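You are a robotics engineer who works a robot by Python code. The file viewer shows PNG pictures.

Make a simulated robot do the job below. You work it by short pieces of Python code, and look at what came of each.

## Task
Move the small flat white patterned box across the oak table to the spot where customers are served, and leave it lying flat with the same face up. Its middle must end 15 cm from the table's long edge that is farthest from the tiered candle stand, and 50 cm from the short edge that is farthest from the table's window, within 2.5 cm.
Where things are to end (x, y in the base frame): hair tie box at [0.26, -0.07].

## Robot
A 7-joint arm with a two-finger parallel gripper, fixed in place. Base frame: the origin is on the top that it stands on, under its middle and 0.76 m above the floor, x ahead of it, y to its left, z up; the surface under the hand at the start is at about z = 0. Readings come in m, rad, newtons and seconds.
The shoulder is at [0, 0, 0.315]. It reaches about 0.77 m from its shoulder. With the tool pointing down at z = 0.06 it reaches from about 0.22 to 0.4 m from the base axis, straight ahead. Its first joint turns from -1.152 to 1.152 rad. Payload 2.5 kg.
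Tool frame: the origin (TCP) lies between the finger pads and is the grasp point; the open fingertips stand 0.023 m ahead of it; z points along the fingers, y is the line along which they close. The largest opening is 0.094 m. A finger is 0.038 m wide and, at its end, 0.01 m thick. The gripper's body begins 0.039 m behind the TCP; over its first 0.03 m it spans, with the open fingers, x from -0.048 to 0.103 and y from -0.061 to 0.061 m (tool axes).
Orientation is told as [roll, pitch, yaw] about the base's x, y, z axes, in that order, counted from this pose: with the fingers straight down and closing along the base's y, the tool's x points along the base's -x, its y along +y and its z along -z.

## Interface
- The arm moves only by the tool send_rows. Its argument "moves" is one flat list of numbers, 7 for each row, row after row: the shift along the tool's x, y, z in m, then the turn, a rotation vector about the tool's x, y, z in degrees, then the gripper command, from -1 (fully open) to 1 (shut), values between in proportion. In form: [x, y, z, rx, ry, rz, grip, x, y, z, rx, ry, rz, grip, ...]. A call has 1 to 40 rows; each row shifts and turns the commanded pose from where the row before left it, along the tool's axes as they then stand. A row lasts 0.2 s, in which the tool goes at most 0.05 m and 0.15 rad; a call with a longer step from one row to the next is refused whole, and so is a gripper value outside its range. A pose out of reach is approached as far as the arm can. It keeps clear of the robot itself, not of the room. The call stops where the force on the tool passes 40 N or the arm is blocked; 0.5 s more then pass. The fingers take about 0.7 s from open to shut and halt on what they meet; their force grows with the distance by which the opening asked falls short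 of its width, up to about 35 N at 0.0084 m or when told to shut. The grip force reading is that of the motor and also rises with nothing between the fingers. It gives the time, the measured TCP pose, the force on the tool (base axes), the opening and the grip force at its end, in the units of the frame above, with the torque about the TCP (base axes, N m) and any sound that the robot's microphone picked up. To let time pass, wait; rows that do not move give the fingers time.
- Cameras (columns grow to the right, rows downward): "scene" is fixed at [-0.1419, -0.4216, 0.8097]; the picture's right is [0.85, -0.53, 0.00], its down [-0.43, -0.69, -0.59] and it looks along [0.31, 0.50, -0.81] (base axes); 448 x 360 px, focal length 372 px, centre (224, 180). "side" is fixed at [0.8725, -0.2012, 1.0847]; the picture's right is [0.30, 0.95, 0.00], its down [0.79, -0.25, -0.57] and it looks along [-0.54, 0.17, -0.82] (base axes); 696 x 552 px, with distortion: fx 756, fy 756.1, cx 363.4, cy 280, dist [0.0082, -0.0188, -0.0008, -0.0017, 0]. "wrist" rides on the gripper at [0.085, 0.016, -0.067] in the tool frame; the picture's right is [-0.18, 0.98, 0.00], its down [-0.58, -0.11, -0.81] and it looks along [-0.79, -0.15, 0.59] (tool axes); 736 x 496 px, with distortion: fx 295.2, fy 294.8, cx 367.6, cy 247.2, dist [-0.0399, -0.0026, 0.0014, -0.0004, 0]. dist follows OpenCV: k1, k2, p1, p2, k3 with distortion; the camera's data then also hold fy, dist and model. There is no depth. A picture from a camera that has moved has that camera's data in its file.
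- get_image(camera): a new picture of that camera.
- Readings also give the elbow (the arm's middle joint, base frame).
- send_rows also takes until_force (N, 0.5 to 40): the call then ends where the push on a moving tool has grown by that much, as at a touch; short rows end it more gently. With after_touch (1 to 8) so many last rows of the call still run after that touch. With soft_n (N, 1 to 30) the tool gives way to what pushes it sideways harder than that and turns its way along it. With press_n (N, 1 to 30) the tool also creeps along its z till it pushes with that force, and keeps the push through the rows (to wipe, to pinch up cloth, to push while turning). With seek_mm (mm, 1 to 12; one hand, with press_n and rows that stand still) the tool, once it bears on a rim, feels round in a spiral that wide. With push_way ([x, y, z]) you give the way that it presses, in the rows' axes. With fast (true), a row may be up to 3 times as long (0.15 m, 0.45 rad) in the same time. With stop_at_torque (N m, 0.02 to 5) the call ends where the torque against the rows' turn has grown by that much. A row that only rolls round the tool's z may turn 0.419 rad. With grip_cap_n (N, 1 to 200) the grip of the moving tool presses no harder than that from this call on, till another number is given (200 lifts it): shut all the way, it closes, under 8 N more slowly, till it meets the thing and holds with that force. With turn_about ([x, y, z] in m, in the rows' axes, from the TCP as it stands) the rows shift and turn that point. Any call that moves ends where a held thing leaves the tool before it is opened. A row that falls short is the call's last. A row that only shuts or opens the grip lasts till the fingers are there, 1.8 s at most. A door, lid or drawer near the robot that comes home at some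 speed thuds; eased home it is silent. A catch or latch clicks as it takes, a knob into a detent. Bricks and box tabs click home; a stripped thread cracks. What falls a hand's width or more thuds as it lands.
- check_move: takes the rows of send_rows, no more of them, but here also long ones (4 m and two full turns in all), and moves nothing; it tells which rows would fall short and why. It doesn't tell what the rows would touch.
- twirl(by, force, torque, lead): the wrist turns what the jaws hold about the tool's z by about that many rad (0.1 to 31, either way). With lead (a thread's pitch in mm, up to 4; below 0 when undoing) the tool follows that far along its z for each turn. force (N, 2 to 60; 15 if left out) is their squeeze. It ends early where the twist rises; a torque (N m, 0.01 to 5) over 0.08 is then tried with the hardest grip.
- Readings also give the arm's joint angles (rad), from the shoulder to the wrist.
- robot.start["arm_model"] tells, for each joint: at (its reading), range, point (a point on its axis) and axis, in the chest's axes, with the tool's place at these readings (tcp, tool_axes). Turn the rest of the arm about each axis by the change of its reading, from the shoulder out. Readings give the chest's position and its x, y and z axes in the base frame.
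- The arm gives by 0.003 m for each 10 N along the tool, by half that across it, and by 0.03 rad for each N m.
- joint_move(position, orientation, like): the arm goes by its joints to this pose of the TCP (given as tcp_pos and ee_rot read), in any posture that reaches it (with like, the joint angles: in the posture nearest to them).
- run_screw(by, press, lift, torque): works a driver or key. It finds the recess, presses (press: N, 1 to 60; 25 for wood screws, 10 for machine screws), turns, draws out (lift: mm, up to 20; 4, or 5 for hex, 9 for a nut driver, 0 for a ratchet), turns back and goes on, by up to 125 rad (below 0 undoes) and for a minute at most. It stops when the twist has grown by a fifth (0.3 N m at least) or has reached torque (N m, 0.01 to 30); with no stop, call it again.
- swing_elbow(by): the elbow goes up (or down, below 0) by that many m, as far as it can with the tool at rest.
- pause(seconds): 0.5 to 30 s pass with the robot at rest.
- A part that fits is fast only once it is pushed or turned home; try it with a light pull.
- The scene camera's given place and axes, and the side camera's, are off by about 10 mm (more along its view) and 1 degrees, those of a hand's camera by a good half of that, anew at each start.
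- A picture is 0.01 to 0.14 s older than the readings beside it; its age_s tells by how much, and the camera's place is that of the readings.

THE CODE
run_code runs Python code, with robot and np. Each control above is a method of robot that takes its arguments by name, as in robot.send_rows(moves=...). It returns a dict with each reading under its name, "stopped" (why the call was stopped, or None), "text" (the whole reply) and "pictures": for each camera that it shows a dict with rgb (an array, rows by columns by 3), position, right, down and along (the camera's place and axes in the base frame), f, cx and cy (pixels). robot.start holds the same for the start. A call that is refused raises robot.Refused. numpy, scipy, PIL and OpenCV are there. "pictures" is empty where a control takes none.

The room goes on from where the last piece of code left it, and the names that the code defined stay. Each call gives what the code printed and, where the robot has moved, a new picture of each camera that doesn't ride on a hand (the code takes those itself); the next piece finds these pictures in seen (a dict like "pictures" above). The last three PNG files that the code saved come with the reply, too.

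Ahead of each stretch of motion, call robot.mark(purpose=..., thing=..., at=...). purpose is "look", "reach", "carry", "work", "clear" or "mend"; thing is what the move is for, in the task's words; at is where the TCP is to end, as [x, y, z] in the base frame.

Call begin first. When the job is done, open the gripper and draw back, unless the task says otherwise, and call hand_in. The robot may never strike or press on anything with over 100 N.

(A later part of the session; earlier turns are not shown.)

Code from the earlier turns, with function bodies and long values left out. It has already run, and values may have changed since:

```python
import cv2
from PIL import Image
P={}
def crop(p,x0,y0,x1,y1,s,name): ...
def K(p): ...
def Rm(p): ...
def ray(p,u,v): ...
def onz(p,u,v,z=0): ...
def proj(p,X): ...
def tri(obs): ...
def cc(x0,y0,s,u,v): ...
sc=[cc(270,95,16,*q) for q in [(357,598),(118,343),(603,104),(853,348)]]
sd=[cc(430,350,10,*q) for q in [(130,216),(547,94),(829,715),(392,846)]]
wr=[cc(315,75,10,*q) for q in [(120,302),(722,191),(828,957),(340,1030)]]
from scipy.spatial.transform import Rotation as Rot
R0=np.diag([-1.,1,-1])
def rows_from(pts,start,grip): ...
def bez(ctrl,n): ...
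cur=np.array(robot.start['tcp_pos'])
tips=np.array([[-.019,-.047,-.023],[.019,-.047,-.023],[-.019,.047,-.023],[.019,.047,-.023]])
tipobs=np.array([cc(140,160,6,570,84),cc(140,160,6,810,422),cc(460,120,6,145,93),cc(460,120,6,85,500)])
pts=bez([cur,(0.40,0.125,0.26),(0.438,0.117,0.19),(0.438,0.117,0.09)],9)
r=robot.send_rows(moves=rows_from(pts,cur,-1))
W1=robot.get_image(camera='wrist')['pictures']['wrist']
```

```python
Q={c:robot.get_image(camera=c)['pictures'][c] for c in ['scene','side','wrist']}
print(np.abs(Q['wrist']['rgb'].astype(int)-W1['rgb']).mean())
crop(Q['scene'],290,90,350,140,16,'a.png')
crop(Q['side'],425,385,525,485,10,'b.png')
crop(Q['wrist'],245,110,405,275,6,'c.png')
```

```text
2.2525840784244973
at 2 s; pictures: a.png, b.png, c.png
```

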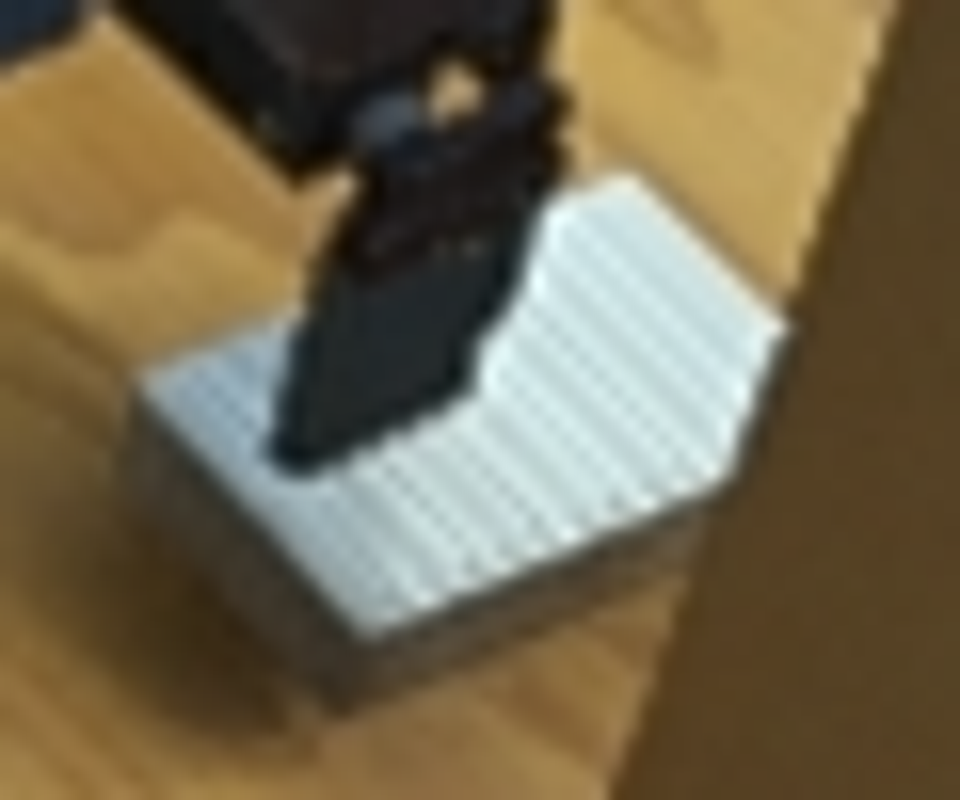

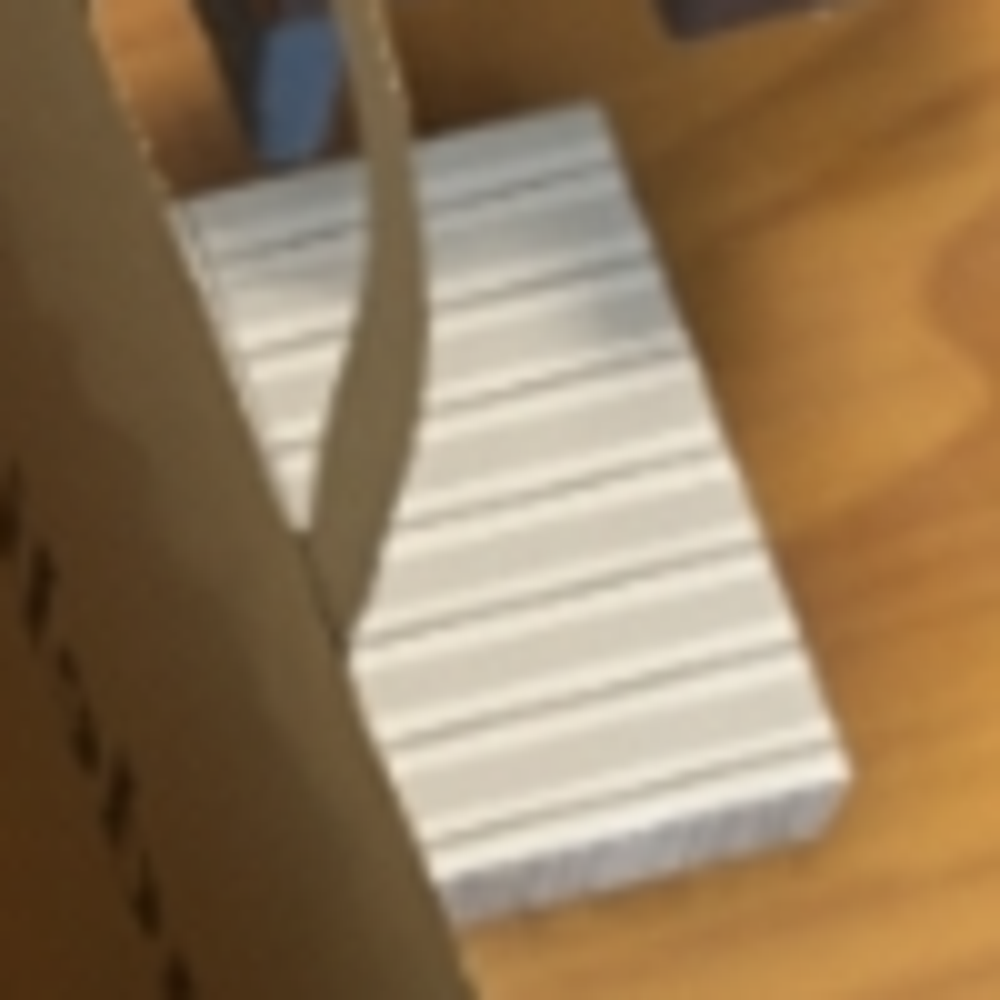

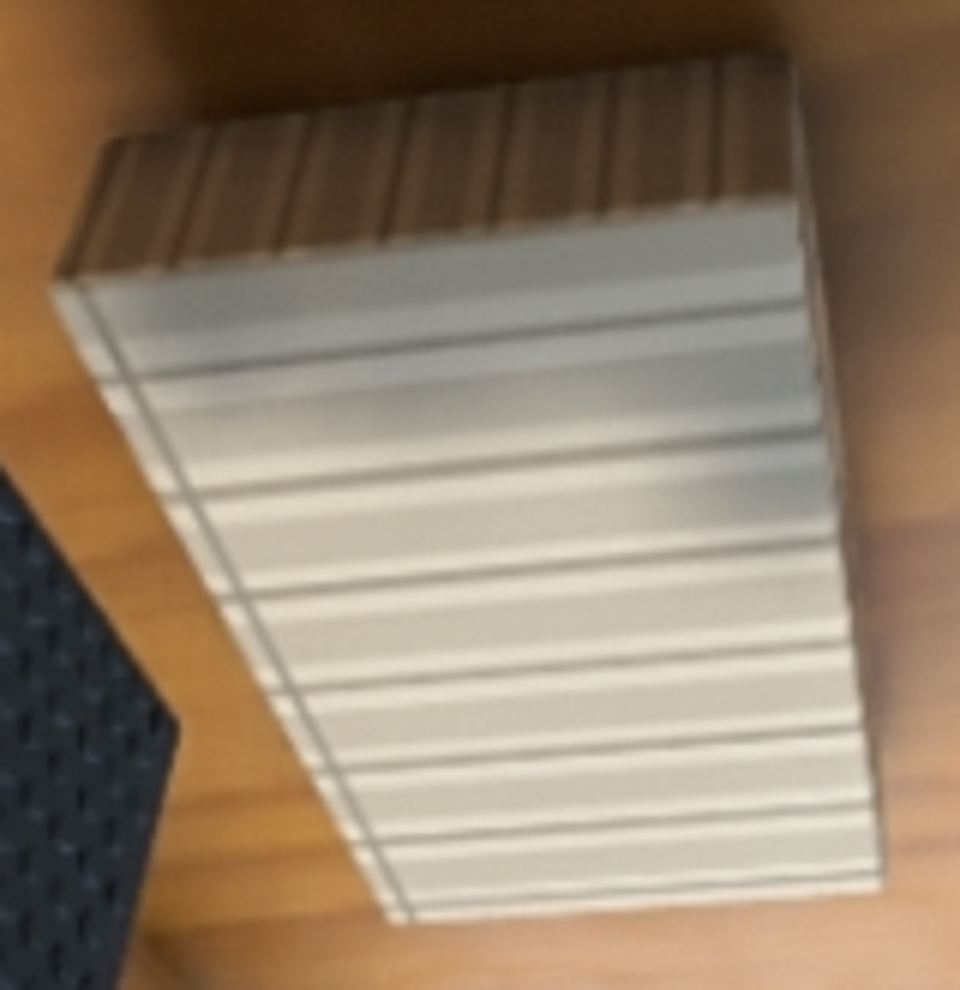

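```python
from scipy.optimize import least_squares
def adj(p,d):
    q=dict(p);R=Rm(p); R2=Rot.from_rotvec(d[3:]).as_matrix()@R
    q['position']=np.array(p['position'])+R.T@d[:3];q['right'],q['down'],q['along']=R2;return q
def corners(pose,dim):
    L,W,H=dim;c,s=np.cos(pose[2]),np.sin(pose[2])
    xy=np.array([[-L,-W],[-L,W],[L,W],[L,-W]])/2@np.array([[c,s],[-s,c]])+pose[:2]
    return np.r_[np.c_[xy,[H]*4],np.c_[xy,[0]*4]]
obs=[]
for n,pts_ in [('scene',sc),('side',sd),('wrist',wr)]:
    for i,q in enumerate(pts_): obs.append((n,P[n],0,i,q))
obs+=[('wrist',P['wrist'],0,4,cc(315,75,10,143,203)),('wrist',P['wrist'],0,5,cc(315,75,10,716,97)),('scene',P['scene'],0,4,cc(270,95,16,340,672)),('side',P['side'],0,7,cc(430,350,10,385,908))]
for i,q in enumerate([(48,285),(797,199),(883,890),(392,924),(106,140),(791,52)]): obs.append(('wrist',Q['wrist'],1,i,cc(245,110,6,*q)))
for i,q in [(0,(168,206)),(1,(596,99)),(2,(853,772))]: obs.append(('side',Q['side'],1,i,cc(425,385,10,*q)))
for i,q in [(0,(368,644)),(1,(131,380)),(2,(622,168))]: obs.append(('scene',Q['scene'],1,i,cc(290,90,16,*q)))
idx={'scene':0,'side':6,'wrist':12}
fixed=[('wrist',P['wrist'],cur+tips[i],tipobs[i],3.) for i in range(3)]+[('side',P['side'],cur+tips[1],cc(420,170,6,196,476),1.5),('side',P['side'],cur+tips[3],cc(420,170,6,597,372),1.5)]
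t1=np.array([0.4385,0.1192,0.0896])
fixed+=[('side',Q['side'],t1+[.019,-.052,-.023],cc(425,385,10,287,162),1.5),('scene',Q['scene'],t1+[-.019,-.056,-.023],cc(290,90,16,298,478),1.),('scene',Q['scene'],t1+[.019,-.056,-.023],cc(290,90,16,472,398),1.)]
def res(x):
    out=[]
    for n,p,k,i,q in obs:
        out+=list((proj(adj(p,x[idx[n]:idx[n]+6]),corners(x[21+3*k:24+3*k],x[18:21])[i])[0]-q)/0.6)
    for n,p,X,q,s in fixed: out+=list((proj(adj(p,x[idx[n]:idx[n]+6]),X)[0]-q)/s)
    out+=list(x[:18]/np.array([.01,.01,.02,.017,.017,.017]*2+[.005,.005,.008,.01,.01,.01]))
    return np.array(out)
x0=np.r_[np.zeros(18),.11,.07,.02,.44,.117,0,.5,.1,-.05]
S=least_squares(res,x0,x_scale=0.01);X=S.x
print(X[:18].reshape(3,6),X[18:21],X[21:].reshape(-1,3),S.cost,np.sqrt(np.diag(np.linalg.inv(S.jac.T@S.jac)))[18:])
A={n:adj(P[n],X[idx[n]:idx[n]+6]) for n in idx}
print('bag top',tri([(A['scene'],712/2,125/2),(A['side'],814/2,634/2)]),tri([(A['scene'],811/2,209/2),(A['side'],586/2,693/2),(A['wrist'],132/2,733/2)]))
print('bag far top',onz(A['side'],975/2,1047/2,0.30))
print('bag bottom',onz(A['scene'],649/2,305/2),onz(A['scene'],721/2,377/2),onz(A['wrist'],548/2,277/2),onz(A['wrist'],374/2,309/2),onz(A['wrist'],660/2,492/2))
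print('handle',[onz(A['side'],u/2,v/2,z) for u,v,z in [(864,762,.30),(915,895,.30),(905,715,.38),(905,715,.40),(905,715,.42)]])
print('gift',tri([(A['scene'],510/2,214/2),(A['side'],941/2,582/2),(A['wrist'],760/2,74/2)]),onz(A['scene'],423/2,299/2),onz(A['scene'],501/2,264/2),onz(A['side'],938/2,643/2))
print('long edge',[onz(A['side'],u/2,v/2) for u,v in [(410,450),(470,690),(565,1090)]],[onz(A['wrist'],u/2,v/2) for u,v in [(15,0),(175,195),(335,362)]])
print('short edge',[onz(A['side'],u/2,v/2) for u,v in [(760,207),(910,176)]],[onz(A['scene'],u/2,v/2) for u,v in [(90,350),(190,570)]])
```

```text
[[ 0.0014 -0.0016  0.0277  0.0238  0.0027 -0.0031]
 [ 0.0002  0.0029  0.0209  0.0075  0.0001 -0.0039]
 [ 0.0025  0.0029 -0.0021  0.0018  0.0088  0.0083]] [0.1086 0.069  0.0232] [[ 0.4408  0.1131 -0.0015]
 [ 0.4949  0.0866 -0.0531]] 12.178689382290102 [0.0007 0.0004 0.0005 0.001  0.0009 0.0063 0.0008 0.0007 0.0063]
bag top (array([ 0.4311, -0.0105,  0.2939]), [np.float64(0.0023276952522995665), np.float64(0.0023276952522995288)]) (array([ 0.4287, -0.1489,  0.2928]), [np.float64(0.003148038028694941), np.float64(0.001761220486666384), np.float64(0.0029238151355927243)])
bag far top [ 0.6869 -0.0132  0.3   ]
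bag bottom [ 0.4298 -0.0138  0.    ] [ 0.4304 -0.1514  0.    ] [ 0.4302 -0.0111  0.    ] [ 0.4299 -0.1469  0.    ] [ 0.6805 -0.0064  0.    ]
handle [array([ 0.5212, -0.0109,  0.3   ]), array([ 0.603 , -0.0125,  0.3   ]), array([ 0.5383, -0.0011,  0.38  ]), array([ 0.5477, -0.0068,  0.4   ]), array([ 0.5572, -0.0126,  0.42  ])]
gift (array([0.3061, 0.1499, 0.0978]), [np.float64(0.0005261437538340942), np.float64(0.0017634374982374624), np.float64(0.00192192312235037)]) [0.1758 0.1575 0.    ] [0.3016 0.1536 0.    ] [0.3039 0.1583 0.    ]
long edge [array([-0.0267, -0.2166,  0.    ]), array([ 0.2307, -0.2173,  0.    ]), array([ 0.5594, -0.221 ,  0.    ])] [array([ 0.2149, -0.213 ,  0.    ]), array([ 0.3269, -0.2167,  0.    ]), array([ 0.4682, -0.2116,  0.    ])]
short edge [array([-0.2284,  0.1801,  0.    ]), array([-0.2251,  0.3415,  0.    ])] [array([-0.2352,  0.3142,  0.    ]), array([-0.2296, -0.0321,  0.    ])]
at 2 s; pictures: none, as the robot has not moved
```

```python
def rows2(pts,yaws,start,yaw0,grip):
    out=[];prev=np.array(start,float);py=yaw0
    g=np.broadcast_to(grip,(len(pts),));yaws=np.broadcast_to(yaws,(len(pts),))
    for q,y,gg in zip(pts,yaws,g):
        R=Rot.from_euler('z',py).as_matrix()@R0
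        d=R.T@(np.array(q)-prev)
        out+=[*map(float,d),0,0,float(-np.degrees(y-py)),float(gg)]
        prev=np.array(q,float);py=y
    return out
cmd=np.array([0.4384,0.1187,0.0898])
G=np.array([0.495,0.0866,0.028]);yaw=-0.053
pts=bez([cmd,(0.47,0.088,0.088),(0.495,0.0866,0.075),G],7)
yaws=yaw*np.array([.15,.45,.8,1,1,1,1])
mv=rows2(pts,yaws,cmd,0,-1)
print(pts,robot.check_move(moves=mv)['text'])
robot.mark(purpose='reach',thing='small flat white patterned box',at=G.tolist())
r=robot.send_rows(moves=mv);cmd=G.copy()
print(r['text'])
W2=robot.get_image(camera='wrist')['pictures']['wrist']
im=cv2.resize(W2['rgb'],None,fx=2,fy=2,interpolation=cv2.INTER_CUBIC)
for u,v in proj(adj(W2,X[12:18]),corners(X[24:27],X[18:21])): cv2.circle(im,(int(2*u+1),int(2*v+1)),4,(255,0,0),1)
Image.fromarray(im).save('a.png')
```

```text
[[0.4443 0.1132 0.0893]
 [0.4556 0.1042 0.0874]
 [0.471  0.0946 0.0814]
 [0.4853 0.0887 0.068 ]
 [0.4926 0.0869 0.0505]
 [0.4947 0.0866 0.0361]
 [0.495  0.0866 0.028 ]] every row is in reach
t: 4.0
tcp_pos: [0.4952, 0.0858, 0.0289]
ee_rot: [0.0, 0.004, -0.052]
ft_force: [-0.3, -0.7, -0.3]
wrist_torque: [0.0, 0.0, -0.02]
gripper_width: 0.094
grip_force: 0.0
joint angles: [-0.182, 1.166, -0.017, 1.265, 0.026, 0.714, 0.208]
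elbow: [0.2807, 0.0497, 0.4094]
joints allow a turn about the tool's z of: [3.316, -3.84]
chest position: [-0.0, 0.0003, 0.3158]
chest axes: [[1.0, 0.0, 0.0], [0.0, 1.0, 0.0], [0.0, 0.0, 1.0]]
at 4 s; pictures: scene, side, a.png
```

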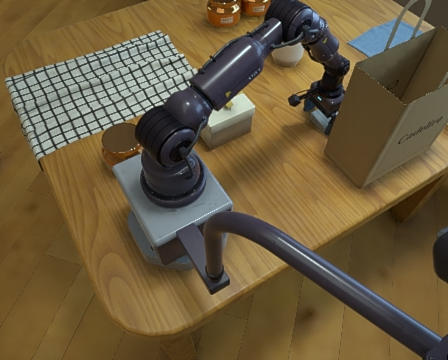

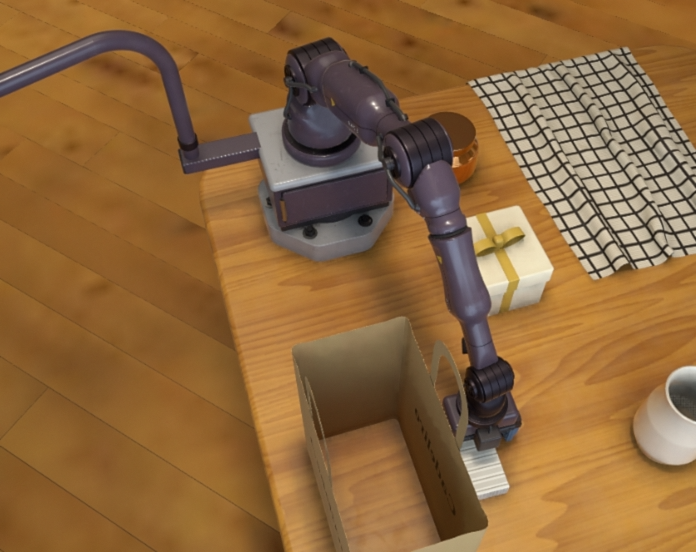

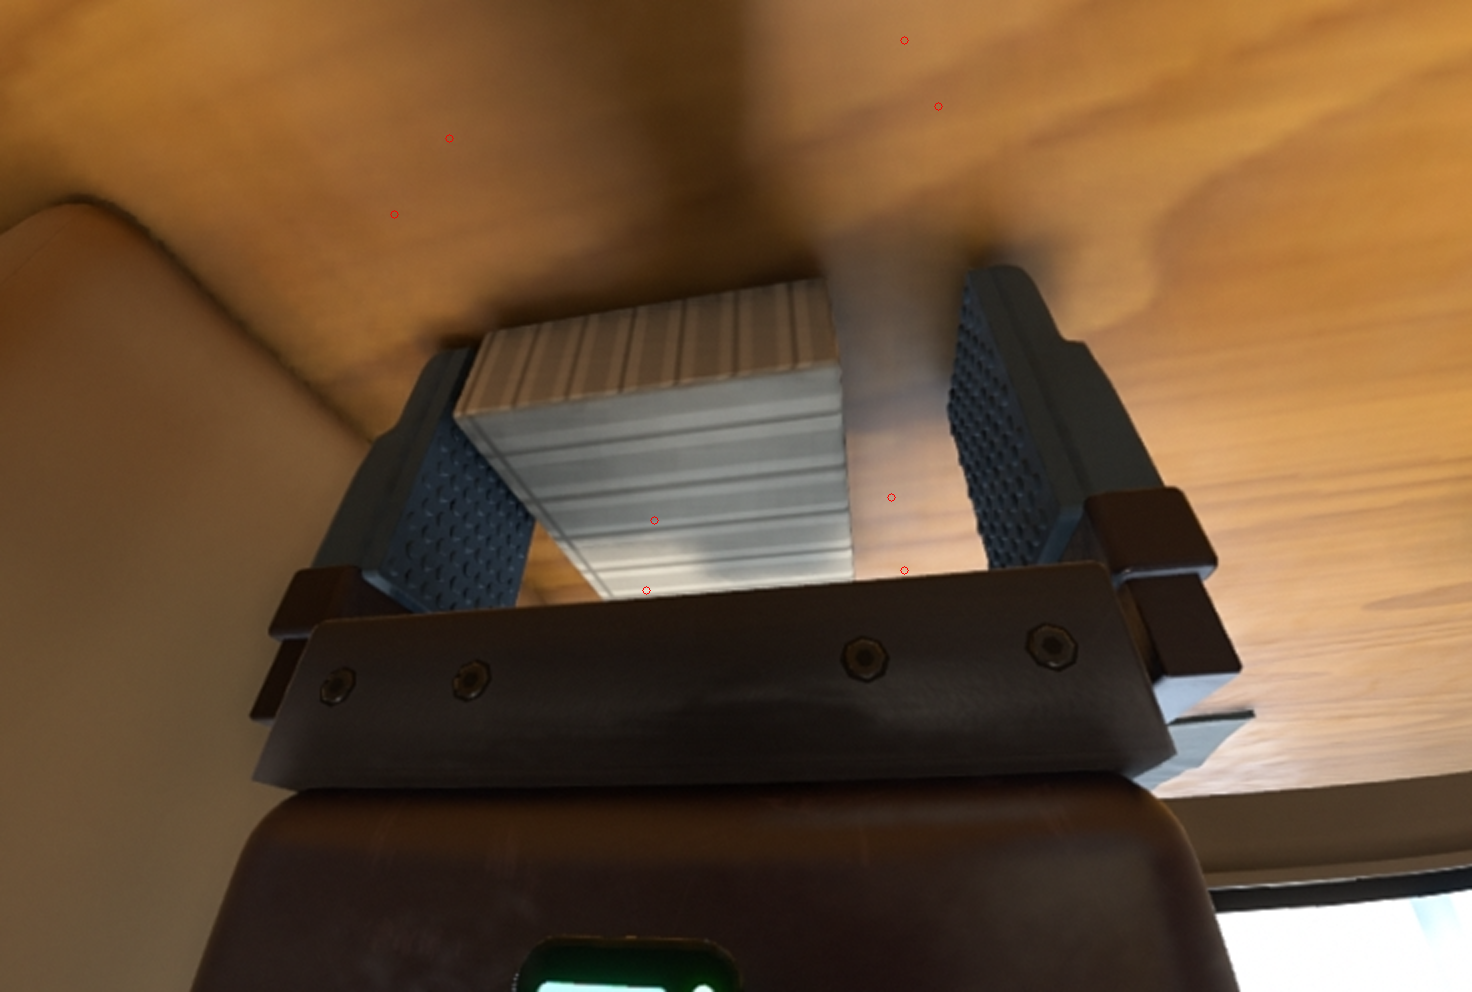

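```python
def fitbox(ob,x0):
    f=lambda x: np.concatenate([proj(adj(p,X[idx[n]:idx[n]+6]),corners(x,X[18:21])[i])[0]-q for n,p,i,q in ob])
    s=least_squares(f,x0,x_scale=.01);return s.x,s.fun
ob=[('wrist',W2,i,cc(0,0,2,*q)) for i,q in [(0,(453,415)),(1,(840,361)),(4,(486,332)),(5,(825,276))]]
print(fitbox(ob,X[24:27]))
r=robot.pause(seconds=0.5);print(r['text'])
W3=robot.get_image(camera='wrist')['pictures']['wrist'];S3=robot.get_image(camera='side')['pictures']['side']
crop(W2,200,120,500,310,4,'a.png');crop(W3,200,120,500,310,4,'b.png');crop(S3,430,405,530,505,10,'c.png')
```

```text
(array([ 0.5298,  0.0714, -0.0518]), array([ 0.1949, -0.5858, -1.0859, -0.4579,  0.589 ,  0.0406,  0.5269,
        0.4963]))
t: 4.5
tcp_pos: [0.4947, 0.086, 0.029]
ee_rot: [0.0, 0.004, -0.052]
ft_force: [-1.1, 0.4, -0.5]
mean force: [0.33, 0.36, 0.15]
wrist_torque: [-0.01, -0.01, 0.01]
gripper_width: 0.094
grip_force: 0.0
joint angles: [-0.183, 1.164, -0.017, 1.269, 0.026, 0.712, 0.209]
elbow: [0.2818, 0.0505, 0.4087]
chest position: [-0.0, 0.0003, 0.3158]
chest axes: [[1.0, 0.0, 0.0], [0.0, 1.0, 0.0], [0.0, 0.0, 1.0]]
at 5 s; pictures: scene, side, a.png, b.png, c.png
```

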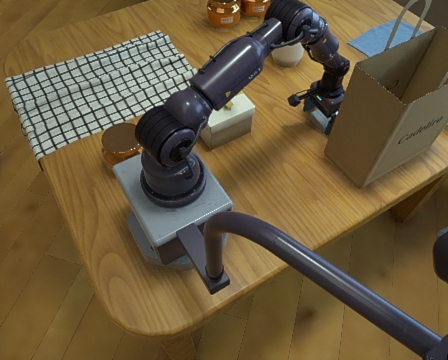

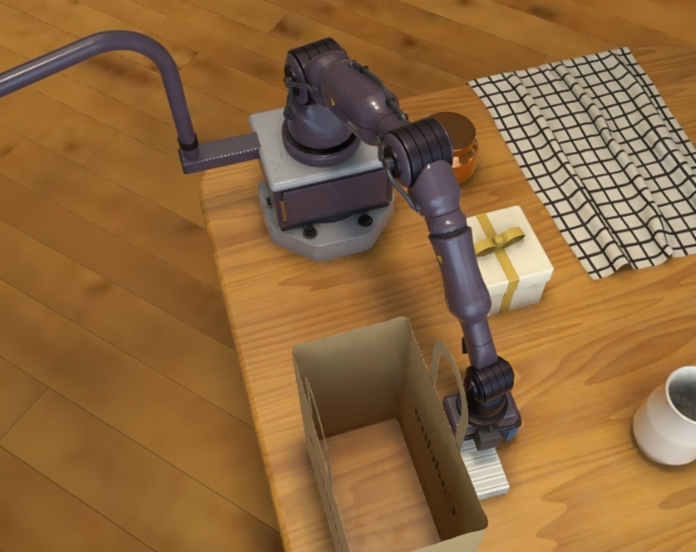

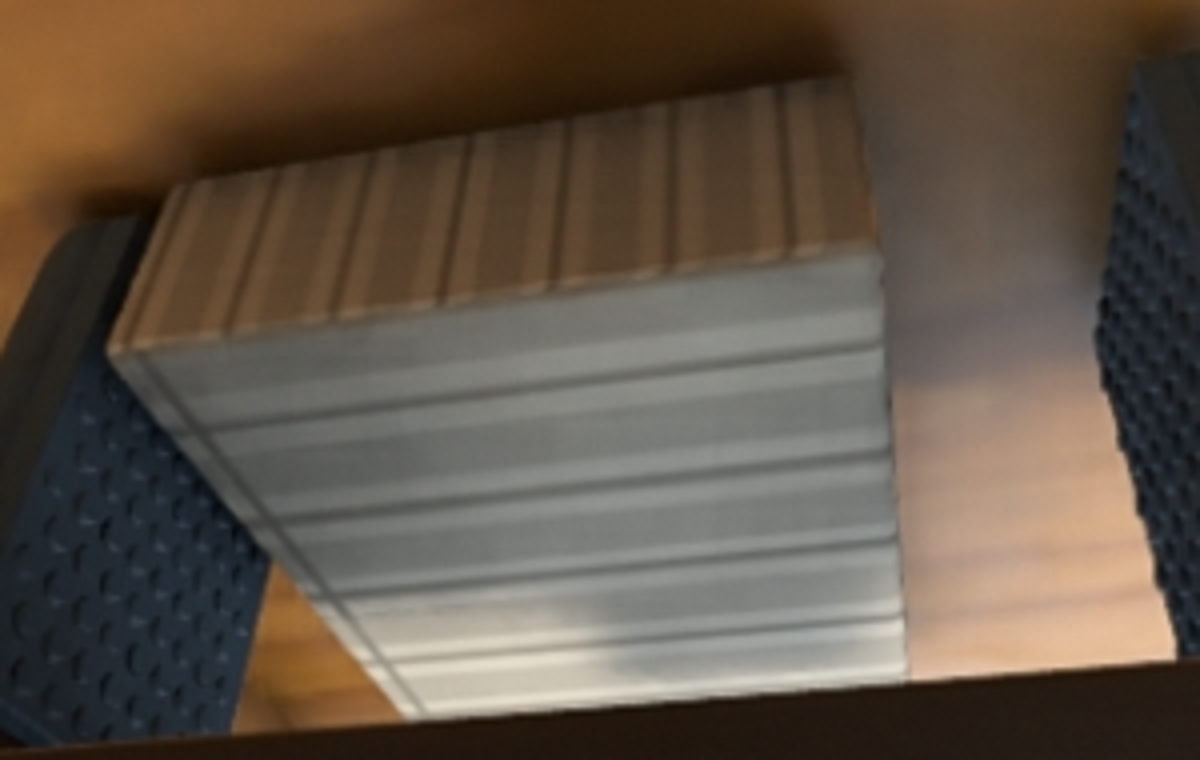

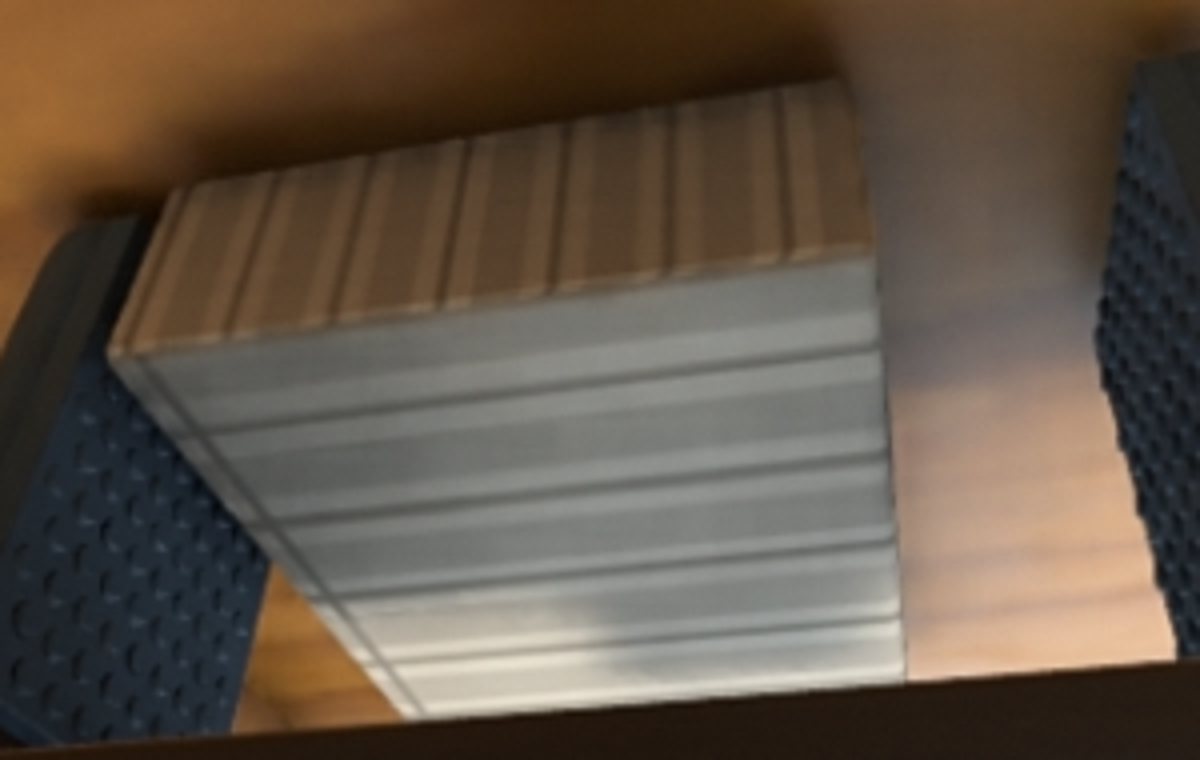

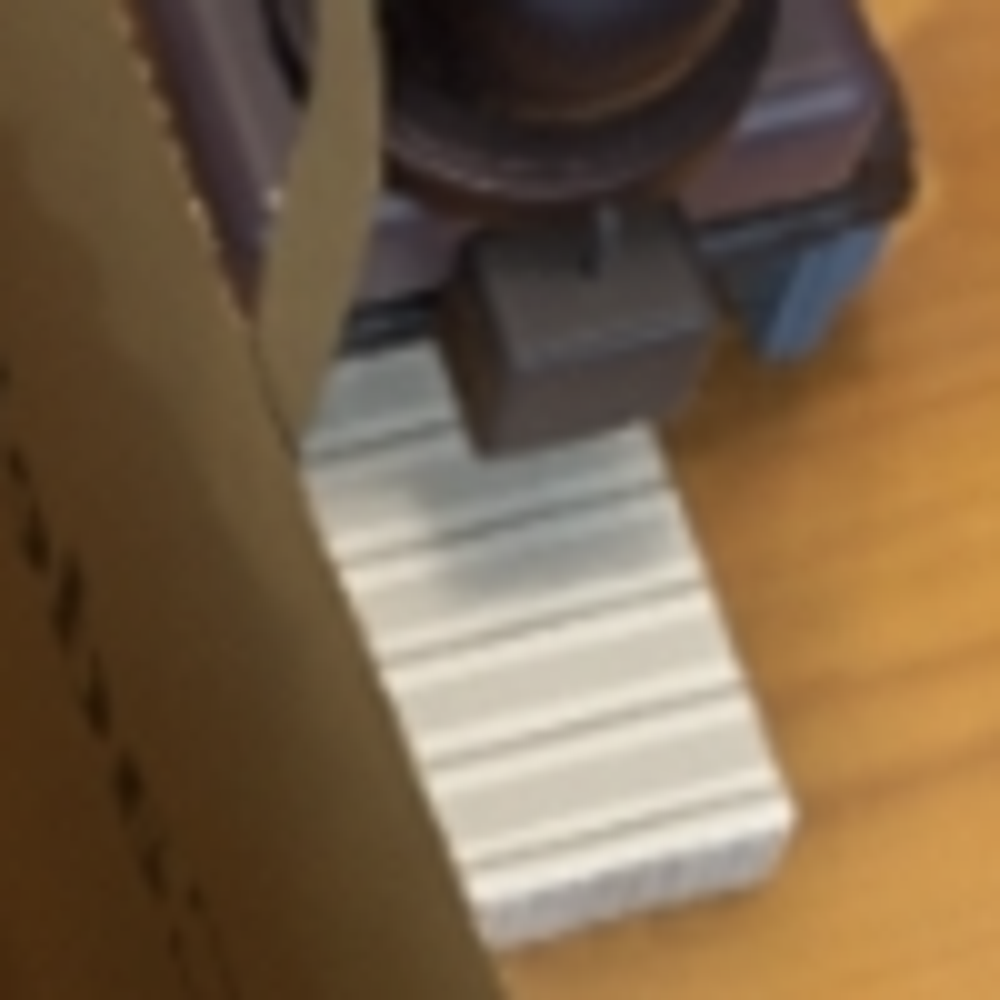

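```python
G=np.array([0.530,0.074,0.028])
pts=bez([cmd,(0.499,0.075,0.028),G],4)
mv=rows2(pts,yaw,cmd,yaw,-1)
c=robot.check_move(moves=mv)['text'];print(pts,c)
assert 'every row is in reach' in c
robot.mark(purpose='reach',thing='small flat white patterned box',at=G.tolist())
r=robot.send_rows(moves=mv+[0,0,0,0,0,0,1],grip_cap_n=15);cmd=G.copy()
print(r['text'])
W4=robot.get_image(camera='wrist')['pictures']['wrist'];r4=r
crop(W4,0,0,736,496,2,'a.png')
```

```text
[[0.4991 0.0811 0.028 ]
 [0.5106 0.0762 0.028 ]
 [0.5231 0.0744 0.028 ]
 [0.53   0.074  0.028 ]] every row is in reach
t: 7.3
tcp_pos: [0.5304, 0.073, 0.0281]
ee_rot: [0.0, 0.004, -0.052]
ft_force: [0.3, 0.3, -0.1]
wrist_torque: [-0.05, -0.02, 0.0]
gripper_width: 0.0688
grip_force: 12.9
joint angles: [-0.147, 1.264, -0.017, 1.042, 0.023, 0.84, 0.178]
elbow: [0.2924, 0.0432, 0.3799]
joints allow a turn about the tool's z of: [3.142, -3.665]
chest position: [-0.0, 0.0003, 0.3158]
chest axes: [[1.0, 0.0, 0.0], [0.0, 1.0, 0.0], [0.0, 0.0, 1.0]]
at 7 s; pictures: scene, side, a.png
```

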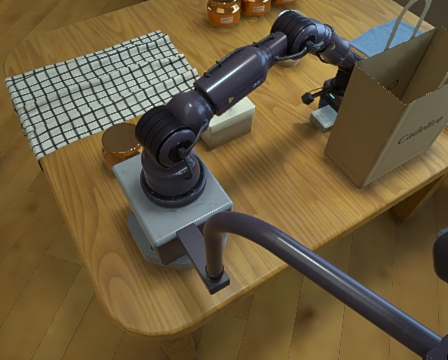

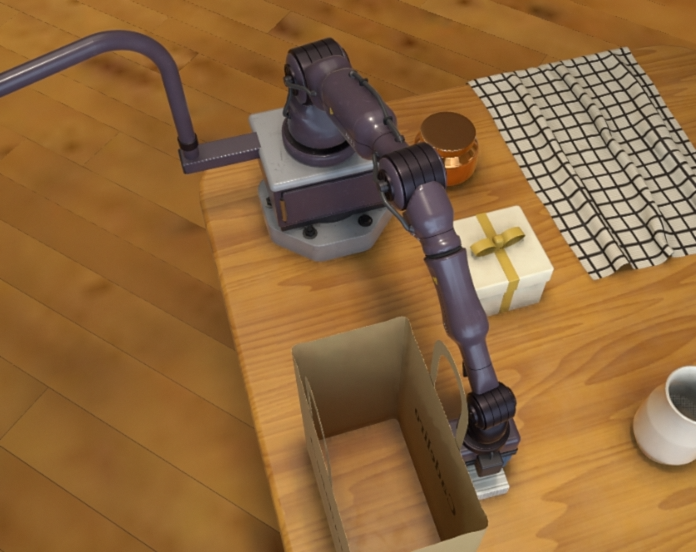

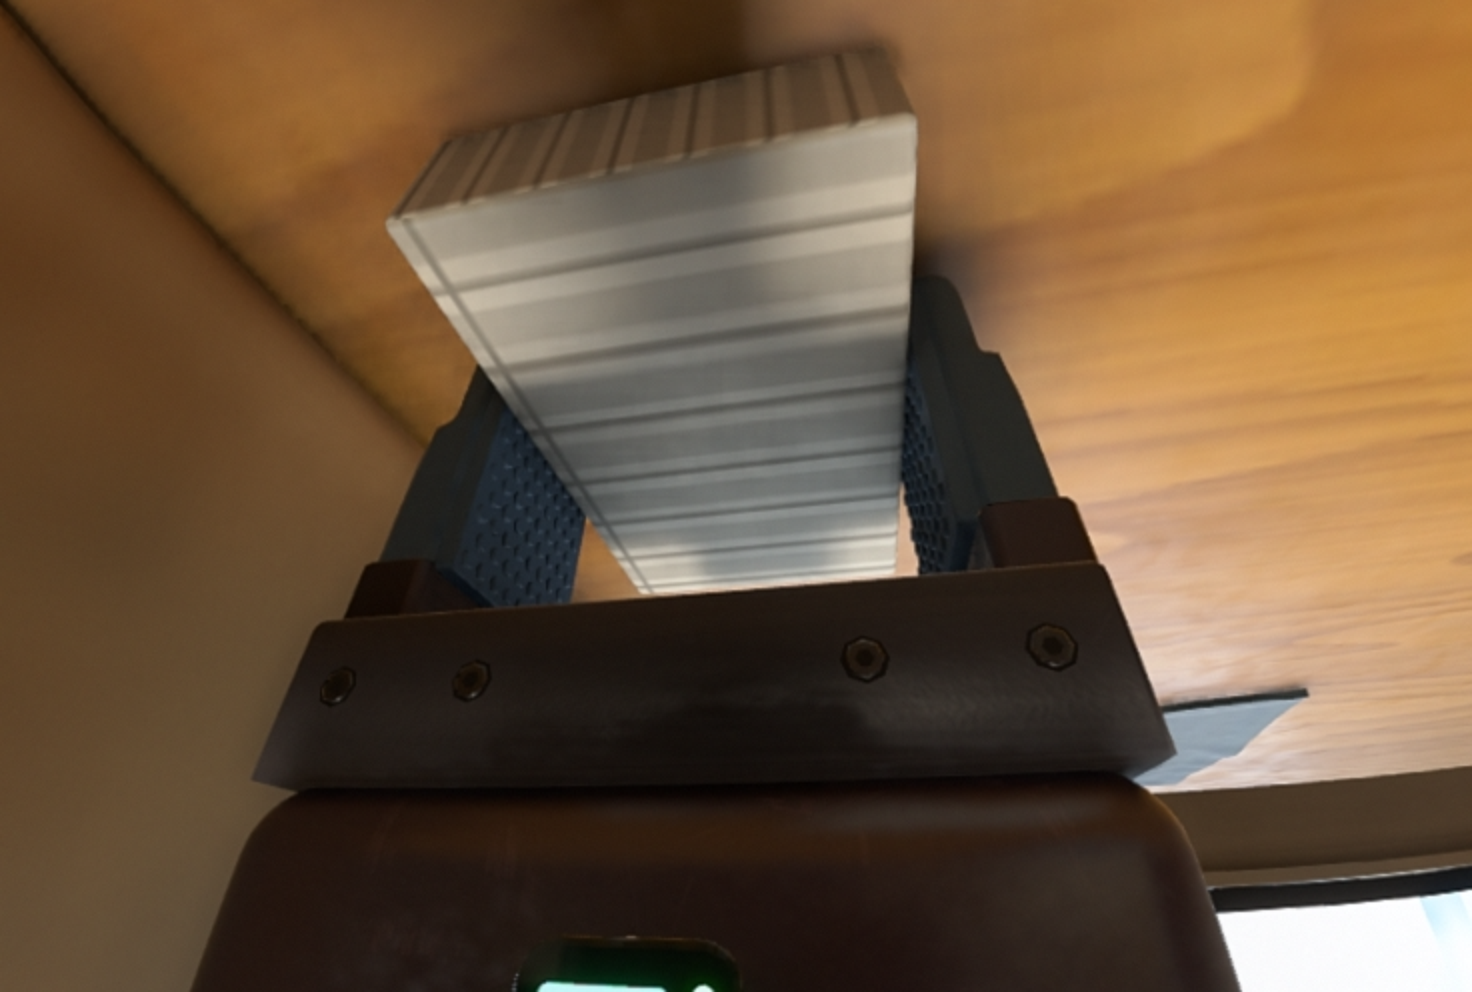

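```python
ob=[('wrist',W4,i,cc(0,0,2,*q)) for i,q in [(0,(386,220)),(1,(916,111)),(4,(443,141)),(5,(885,47))]]
print(fitbox(ob,[.53,.07,-.05]))
T=np.array([0.26,-0.07,0.036])
ctrl=[cmd,(0.53,0.078,0.12),(0.34,0.10,0.085),(0.27,0.075,0.085),(0.26,-0.07,0.11),T]
dense=bez(ctrl,200)
def gap(a,b): return np.linalg.norm(np.maximum(0,np.maximum(np.array(a[0])-b[1],np.array(b[0])-a[1])))
things={'bag':([.428,-.15,0],[.69,-.008,.42]),'gift':([.168,.148,0],[.308,.30,.125]),'base':([-.13,-.12,0],[.13,.12,.2])}
parts={'body':([-.103,-.066,.039],[.05,.066,.2]),'box':([-.056,-.052,-.028],[.056,.052,.04])}
for t in things:
    print(t,{p:round(min(gap((q+parts[p][0],q+parts[p][1]),things[t]) for q in dense[20:]),3) for p in parts})
pts=bez(ctrl,15);u=np.arange(1,16)/15;yaws=yaw*(1-np.clip((u-.2)/.6,0,1))
mv=rows2(pts,yaws,cmd,yaw,1)
print(pts,np.linalg.norm(np.diff(pts,axis=0),axis=1).max(),robot.check_move(moves=mv)['text'])
print('pedestal',onz(A['side'],640/2,522/2),onz(A['side'],740/2,497/2),onz(A['side'],545/2,485/2),tri([(A['side'],545/2,375/2),(A['scene'],465/2,405/2)]))
```

```text
(array([ 0.529 ,  0.0729, -0.0478]), array([-2.7888,  1.2166,  2.3773,  0.6075, -2.7   ,  2.2389,  2.2959,
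       -0.6014]))
bag {'body': np.float64(0.013), 'box': np.float64(0.024)}
gift {'body': np.float64(0.006), 'box': np.float64(0.028)}
base {'body': np.float64(0.027), 'box': np.float64(0.074)}
[[ 0.5288  0.0746  0.0391]
 [ 0.5217  0.0761  0.0545]
 [ 0.5047  0.0782  0.0694]
 [ 0.4791  0.0799  0.0799]
 [ 0.4478  0.0802  0.0864]
 [ 0.413   0.0776  0.0898]
 [ 0.3768  0.0706  0.0911]
 [ 0.3416  0.0575  0.0911]
 [ 0.3109  0.0371  0.0901]
 [ 0.2877  0.011   0.0878]
 [ 0.2729 -0.0168  0.0832]
 [ 0.2648 -0.042   0.0749]
 [ 0.2611 -0.0603  0.0619]
 [ 0.2601 -0.0686  0.047 ]
 [ 0.26   -0.07    0.036 ]] 0.037548938504991816 every row is in reach
pedestal [ 0.112  -0.0419  0.    ] [0.1126 0.049  0.    ] [ 0.048  -0.1108  0.    ] (array([ 0.0757, -0.0999,  0.1721]), [np.float64(0.0004823958849354597), np.float64(0.00048239588493539053)])
at 7 s; pictures: scene, side
```

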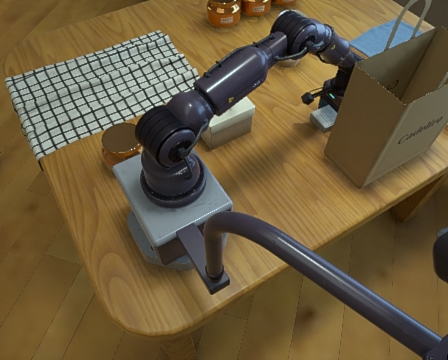

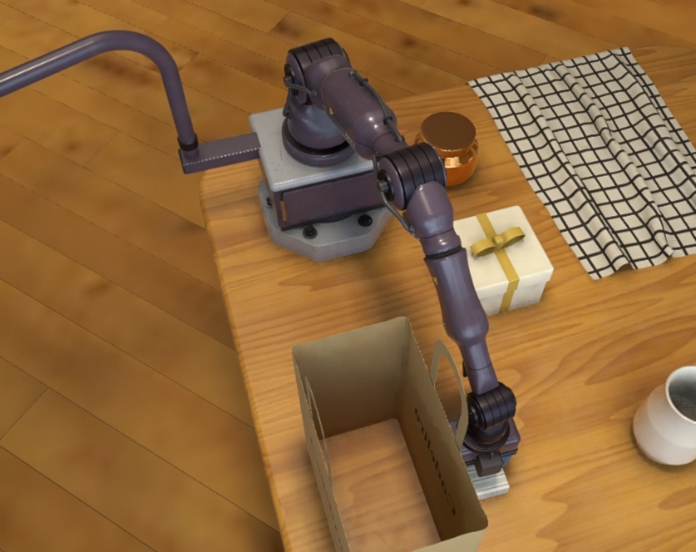

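```python
T=np.array([0.2605,-0.07,0.035])
ctrl=[cmd,(0.53,0.085,0.125),(0.34,0.115,0.097),(0.27,0.08,0.097),(0.2605,-0.07,0.115),T]
pts=bez(ctrl,16);u=np.arange(1,17)/16;yaws=yaw*(1-np.clip((u-.2)/.6,0,1))
robot.mark(purpose='carry',thing='small flat white patterned box',at=[0.2605,-0.07,0.028])
r=robot.send_rows(moves=rows2(pts,yaws,cmd,yaw,1));cmd=T.copy()
print(r['text'])
if r['stopped'] is None and r['gripper_width']>0.06:
    r=robot.send_rows(moves=[0,0,.003,0,0,0,1, 0,0,.002,0,0,0,1, 0,0,.002,0,0,0,1, 0,0,.0015,0,0,0,1],until_force=2.5)
    print(r['stopped'],r['text'])
W5=robot.get_image(camera='wrist')['pictures']['wrist']
crop(W5,0,0,736,496,2,'a.png')
```

```text
t: 11.0
tcp_pos: [0.2597, -0.0716, 0.0356]
ee_rot: [0.001, 0.001, -0.002]
ft_force: [0.1, 0.2, -0.8]
wrist_torque: [-0.01, 0.0, 0.0]
gripper_width: 0.0685
grip_force: 12.5
joint angles: [0.272, 0.796, 0.003, 2.318, -0.122, 0.03, -0.147]
elbow: [0.224, -0.0611, 0.5053]
joints allow a turn about the tool's z of: [4.712, -4.014]
chest position: [-0.0, 0.0003, 0.3158]
chest axes: [[1.0, 0.0, 0.0], [0.0, 1.0, 0.0], [0.0, 0.0, 1.0]]
stopped in row 4: the force on the tool changed by as much as was asked; the commanded pose now lies on the row's line, as far along as the tool got t: 12.5
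tcp_pos: [0.2594, -0.0709, 0.0296]
ee_rot: [0.001, 0.003, -0.004]
ft_force: [-0.2, 0.4, 0.8]
wrist_torque: [-0.04, 0.04, -0.01]
gripper_width: 0.0685
grip_force: 12.3
joint angles: [0.267, 0.826, 0.002, 2.302, -0.119, 0.016, -0.145]
elbow: [0.2314, -0.0655, 0.4979]
joints allow a turn about the tool's z of: [6.109, -5.585]
chest position: [-0.0, 0.0003, 0.3158]
chest axes: [[1.0, 0.0, 0.0], [0.0, 1.0, 0.0], [0.0, 0.0, 1.0]]
stopped in row 4: the force on the tool changed by as much as was asked; the commanded pose now lies on the row's line, as far along as the tool got
at 13 s; pictures: scene, side, a.png
```

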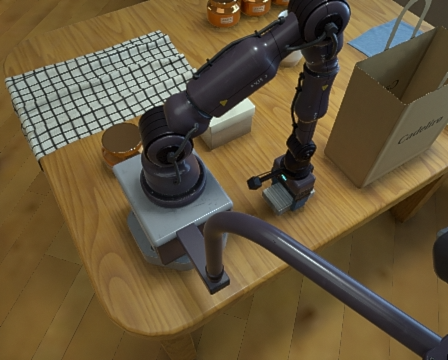

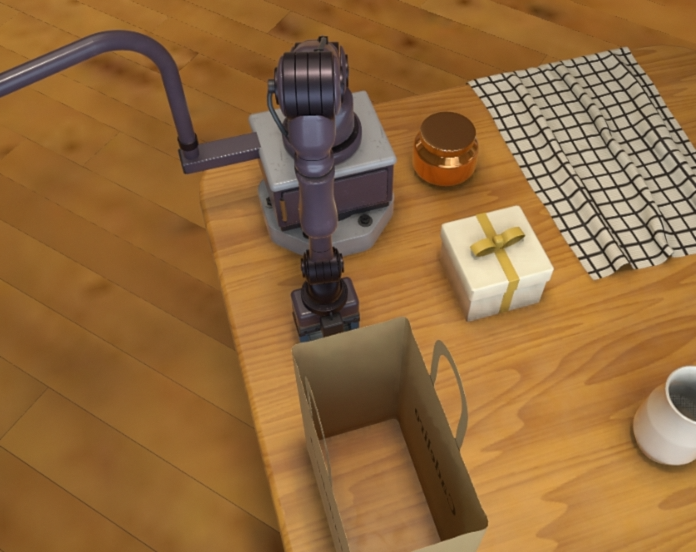

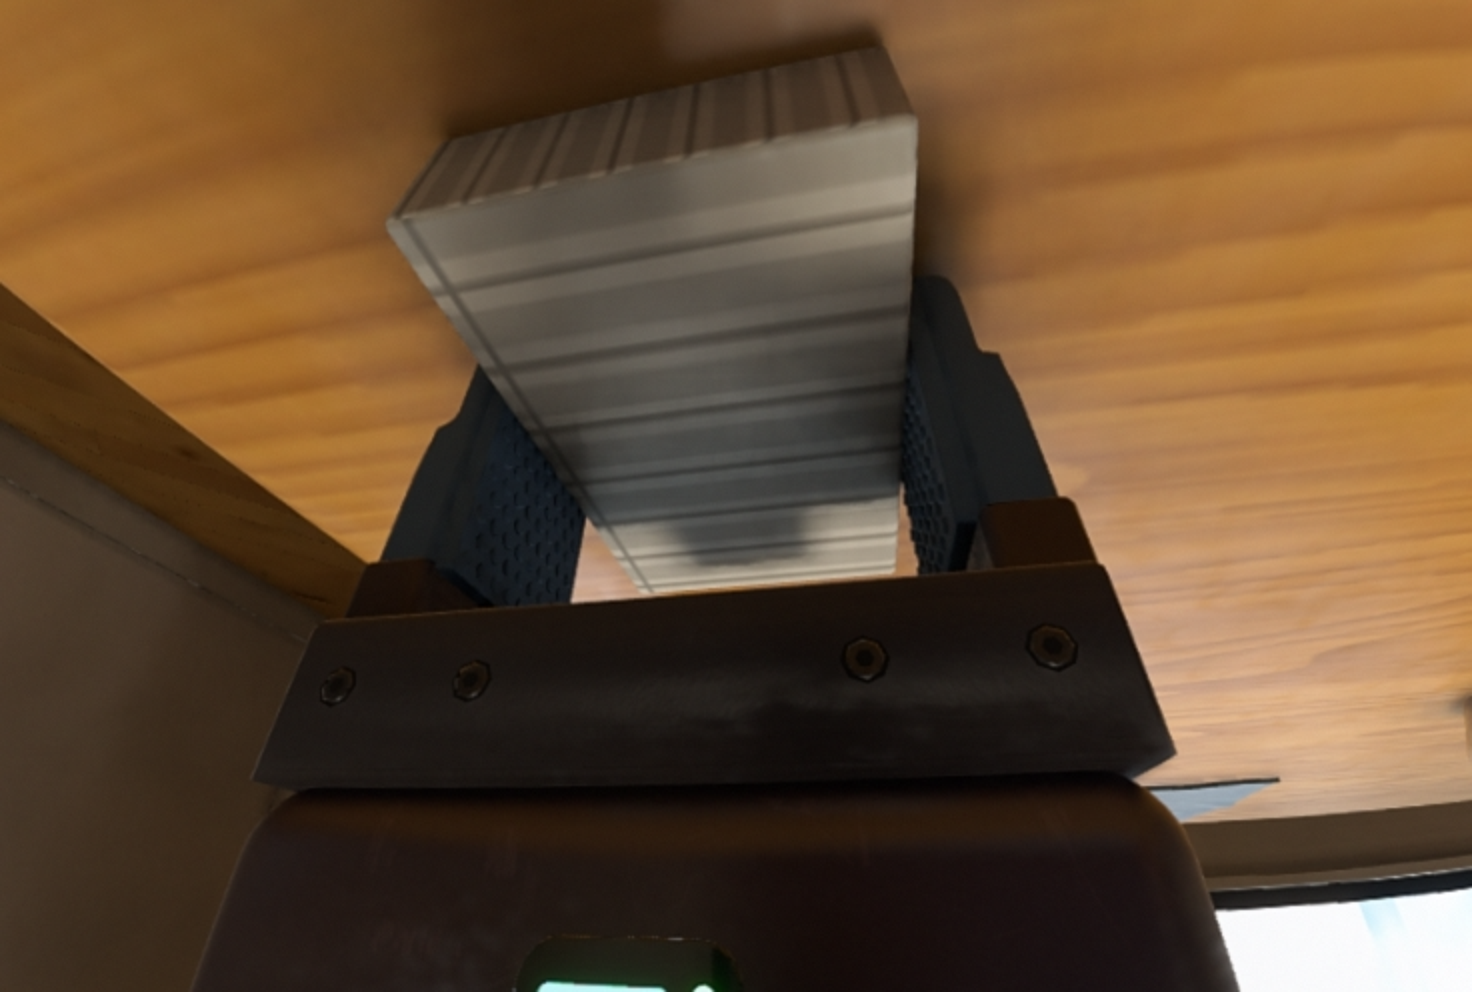

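```python
cmd=np.array(r['tcp_pos']);E=np.array([0.28,-0.071,0.17])
pts=bez([cmd,cmd+[0,0,.08],E],6)
mv=[0,0,0,0,0,0,-1]+rows2(pts,0,cmd,0,-1)
c=robot.check_move(moves=mv)['text'];print(c)
assert 'every row is in reach' in c
robot.mark(purpose='clear',thing='small flat white patterned box',at=E.tolist())
r=robot.send_rows(moves=mv);print(r['text'])
W6=robot.get_image(camera='wrist')['pictures']['wrist']
im=cv2.resize(W6['rgb'],None,fx=2,fy=2,interpolation=cv2.INTER_CUBIC)
for u,v in proj(adj(W6,X[12:18]),corners(np.array([.26,-.07,0]),X[18:21])[:4]): cv2.circle(im,(int(2*u+1),int(2*v+1)),4,(255,0,0),1)
Image.fromarray(im).save('a.png')
```

```text
every row is in reach
t: 14.6
tcp_pos: [0.2807, -0.0721, 0.1684]
ee_rot: [0.001, 0.003, -0.004]
ft_force: [0.6, -0.8, 0.3]
wrist_torque: [0.03, 0.01, 0.0]
gripper_width: 0.0937
grip_force: 0.0
joint angles: [0.342, 0.33, 0.099, 2.314, -0.07, 0.501, -0.183]
elbow: [0.1184, -0.037, 0.5922]
joints allow a turn about the tool's z of: [4.189, -3.316]
chest position: [-0.0, 0.0003, 0.3158]
chest axes: [[1.0, 0.0, 0.0], [0.0, 1.0, 0.0], [0.0, 0.0, 1.0]]
at 15 s; pictures: scene, side, a.png
```

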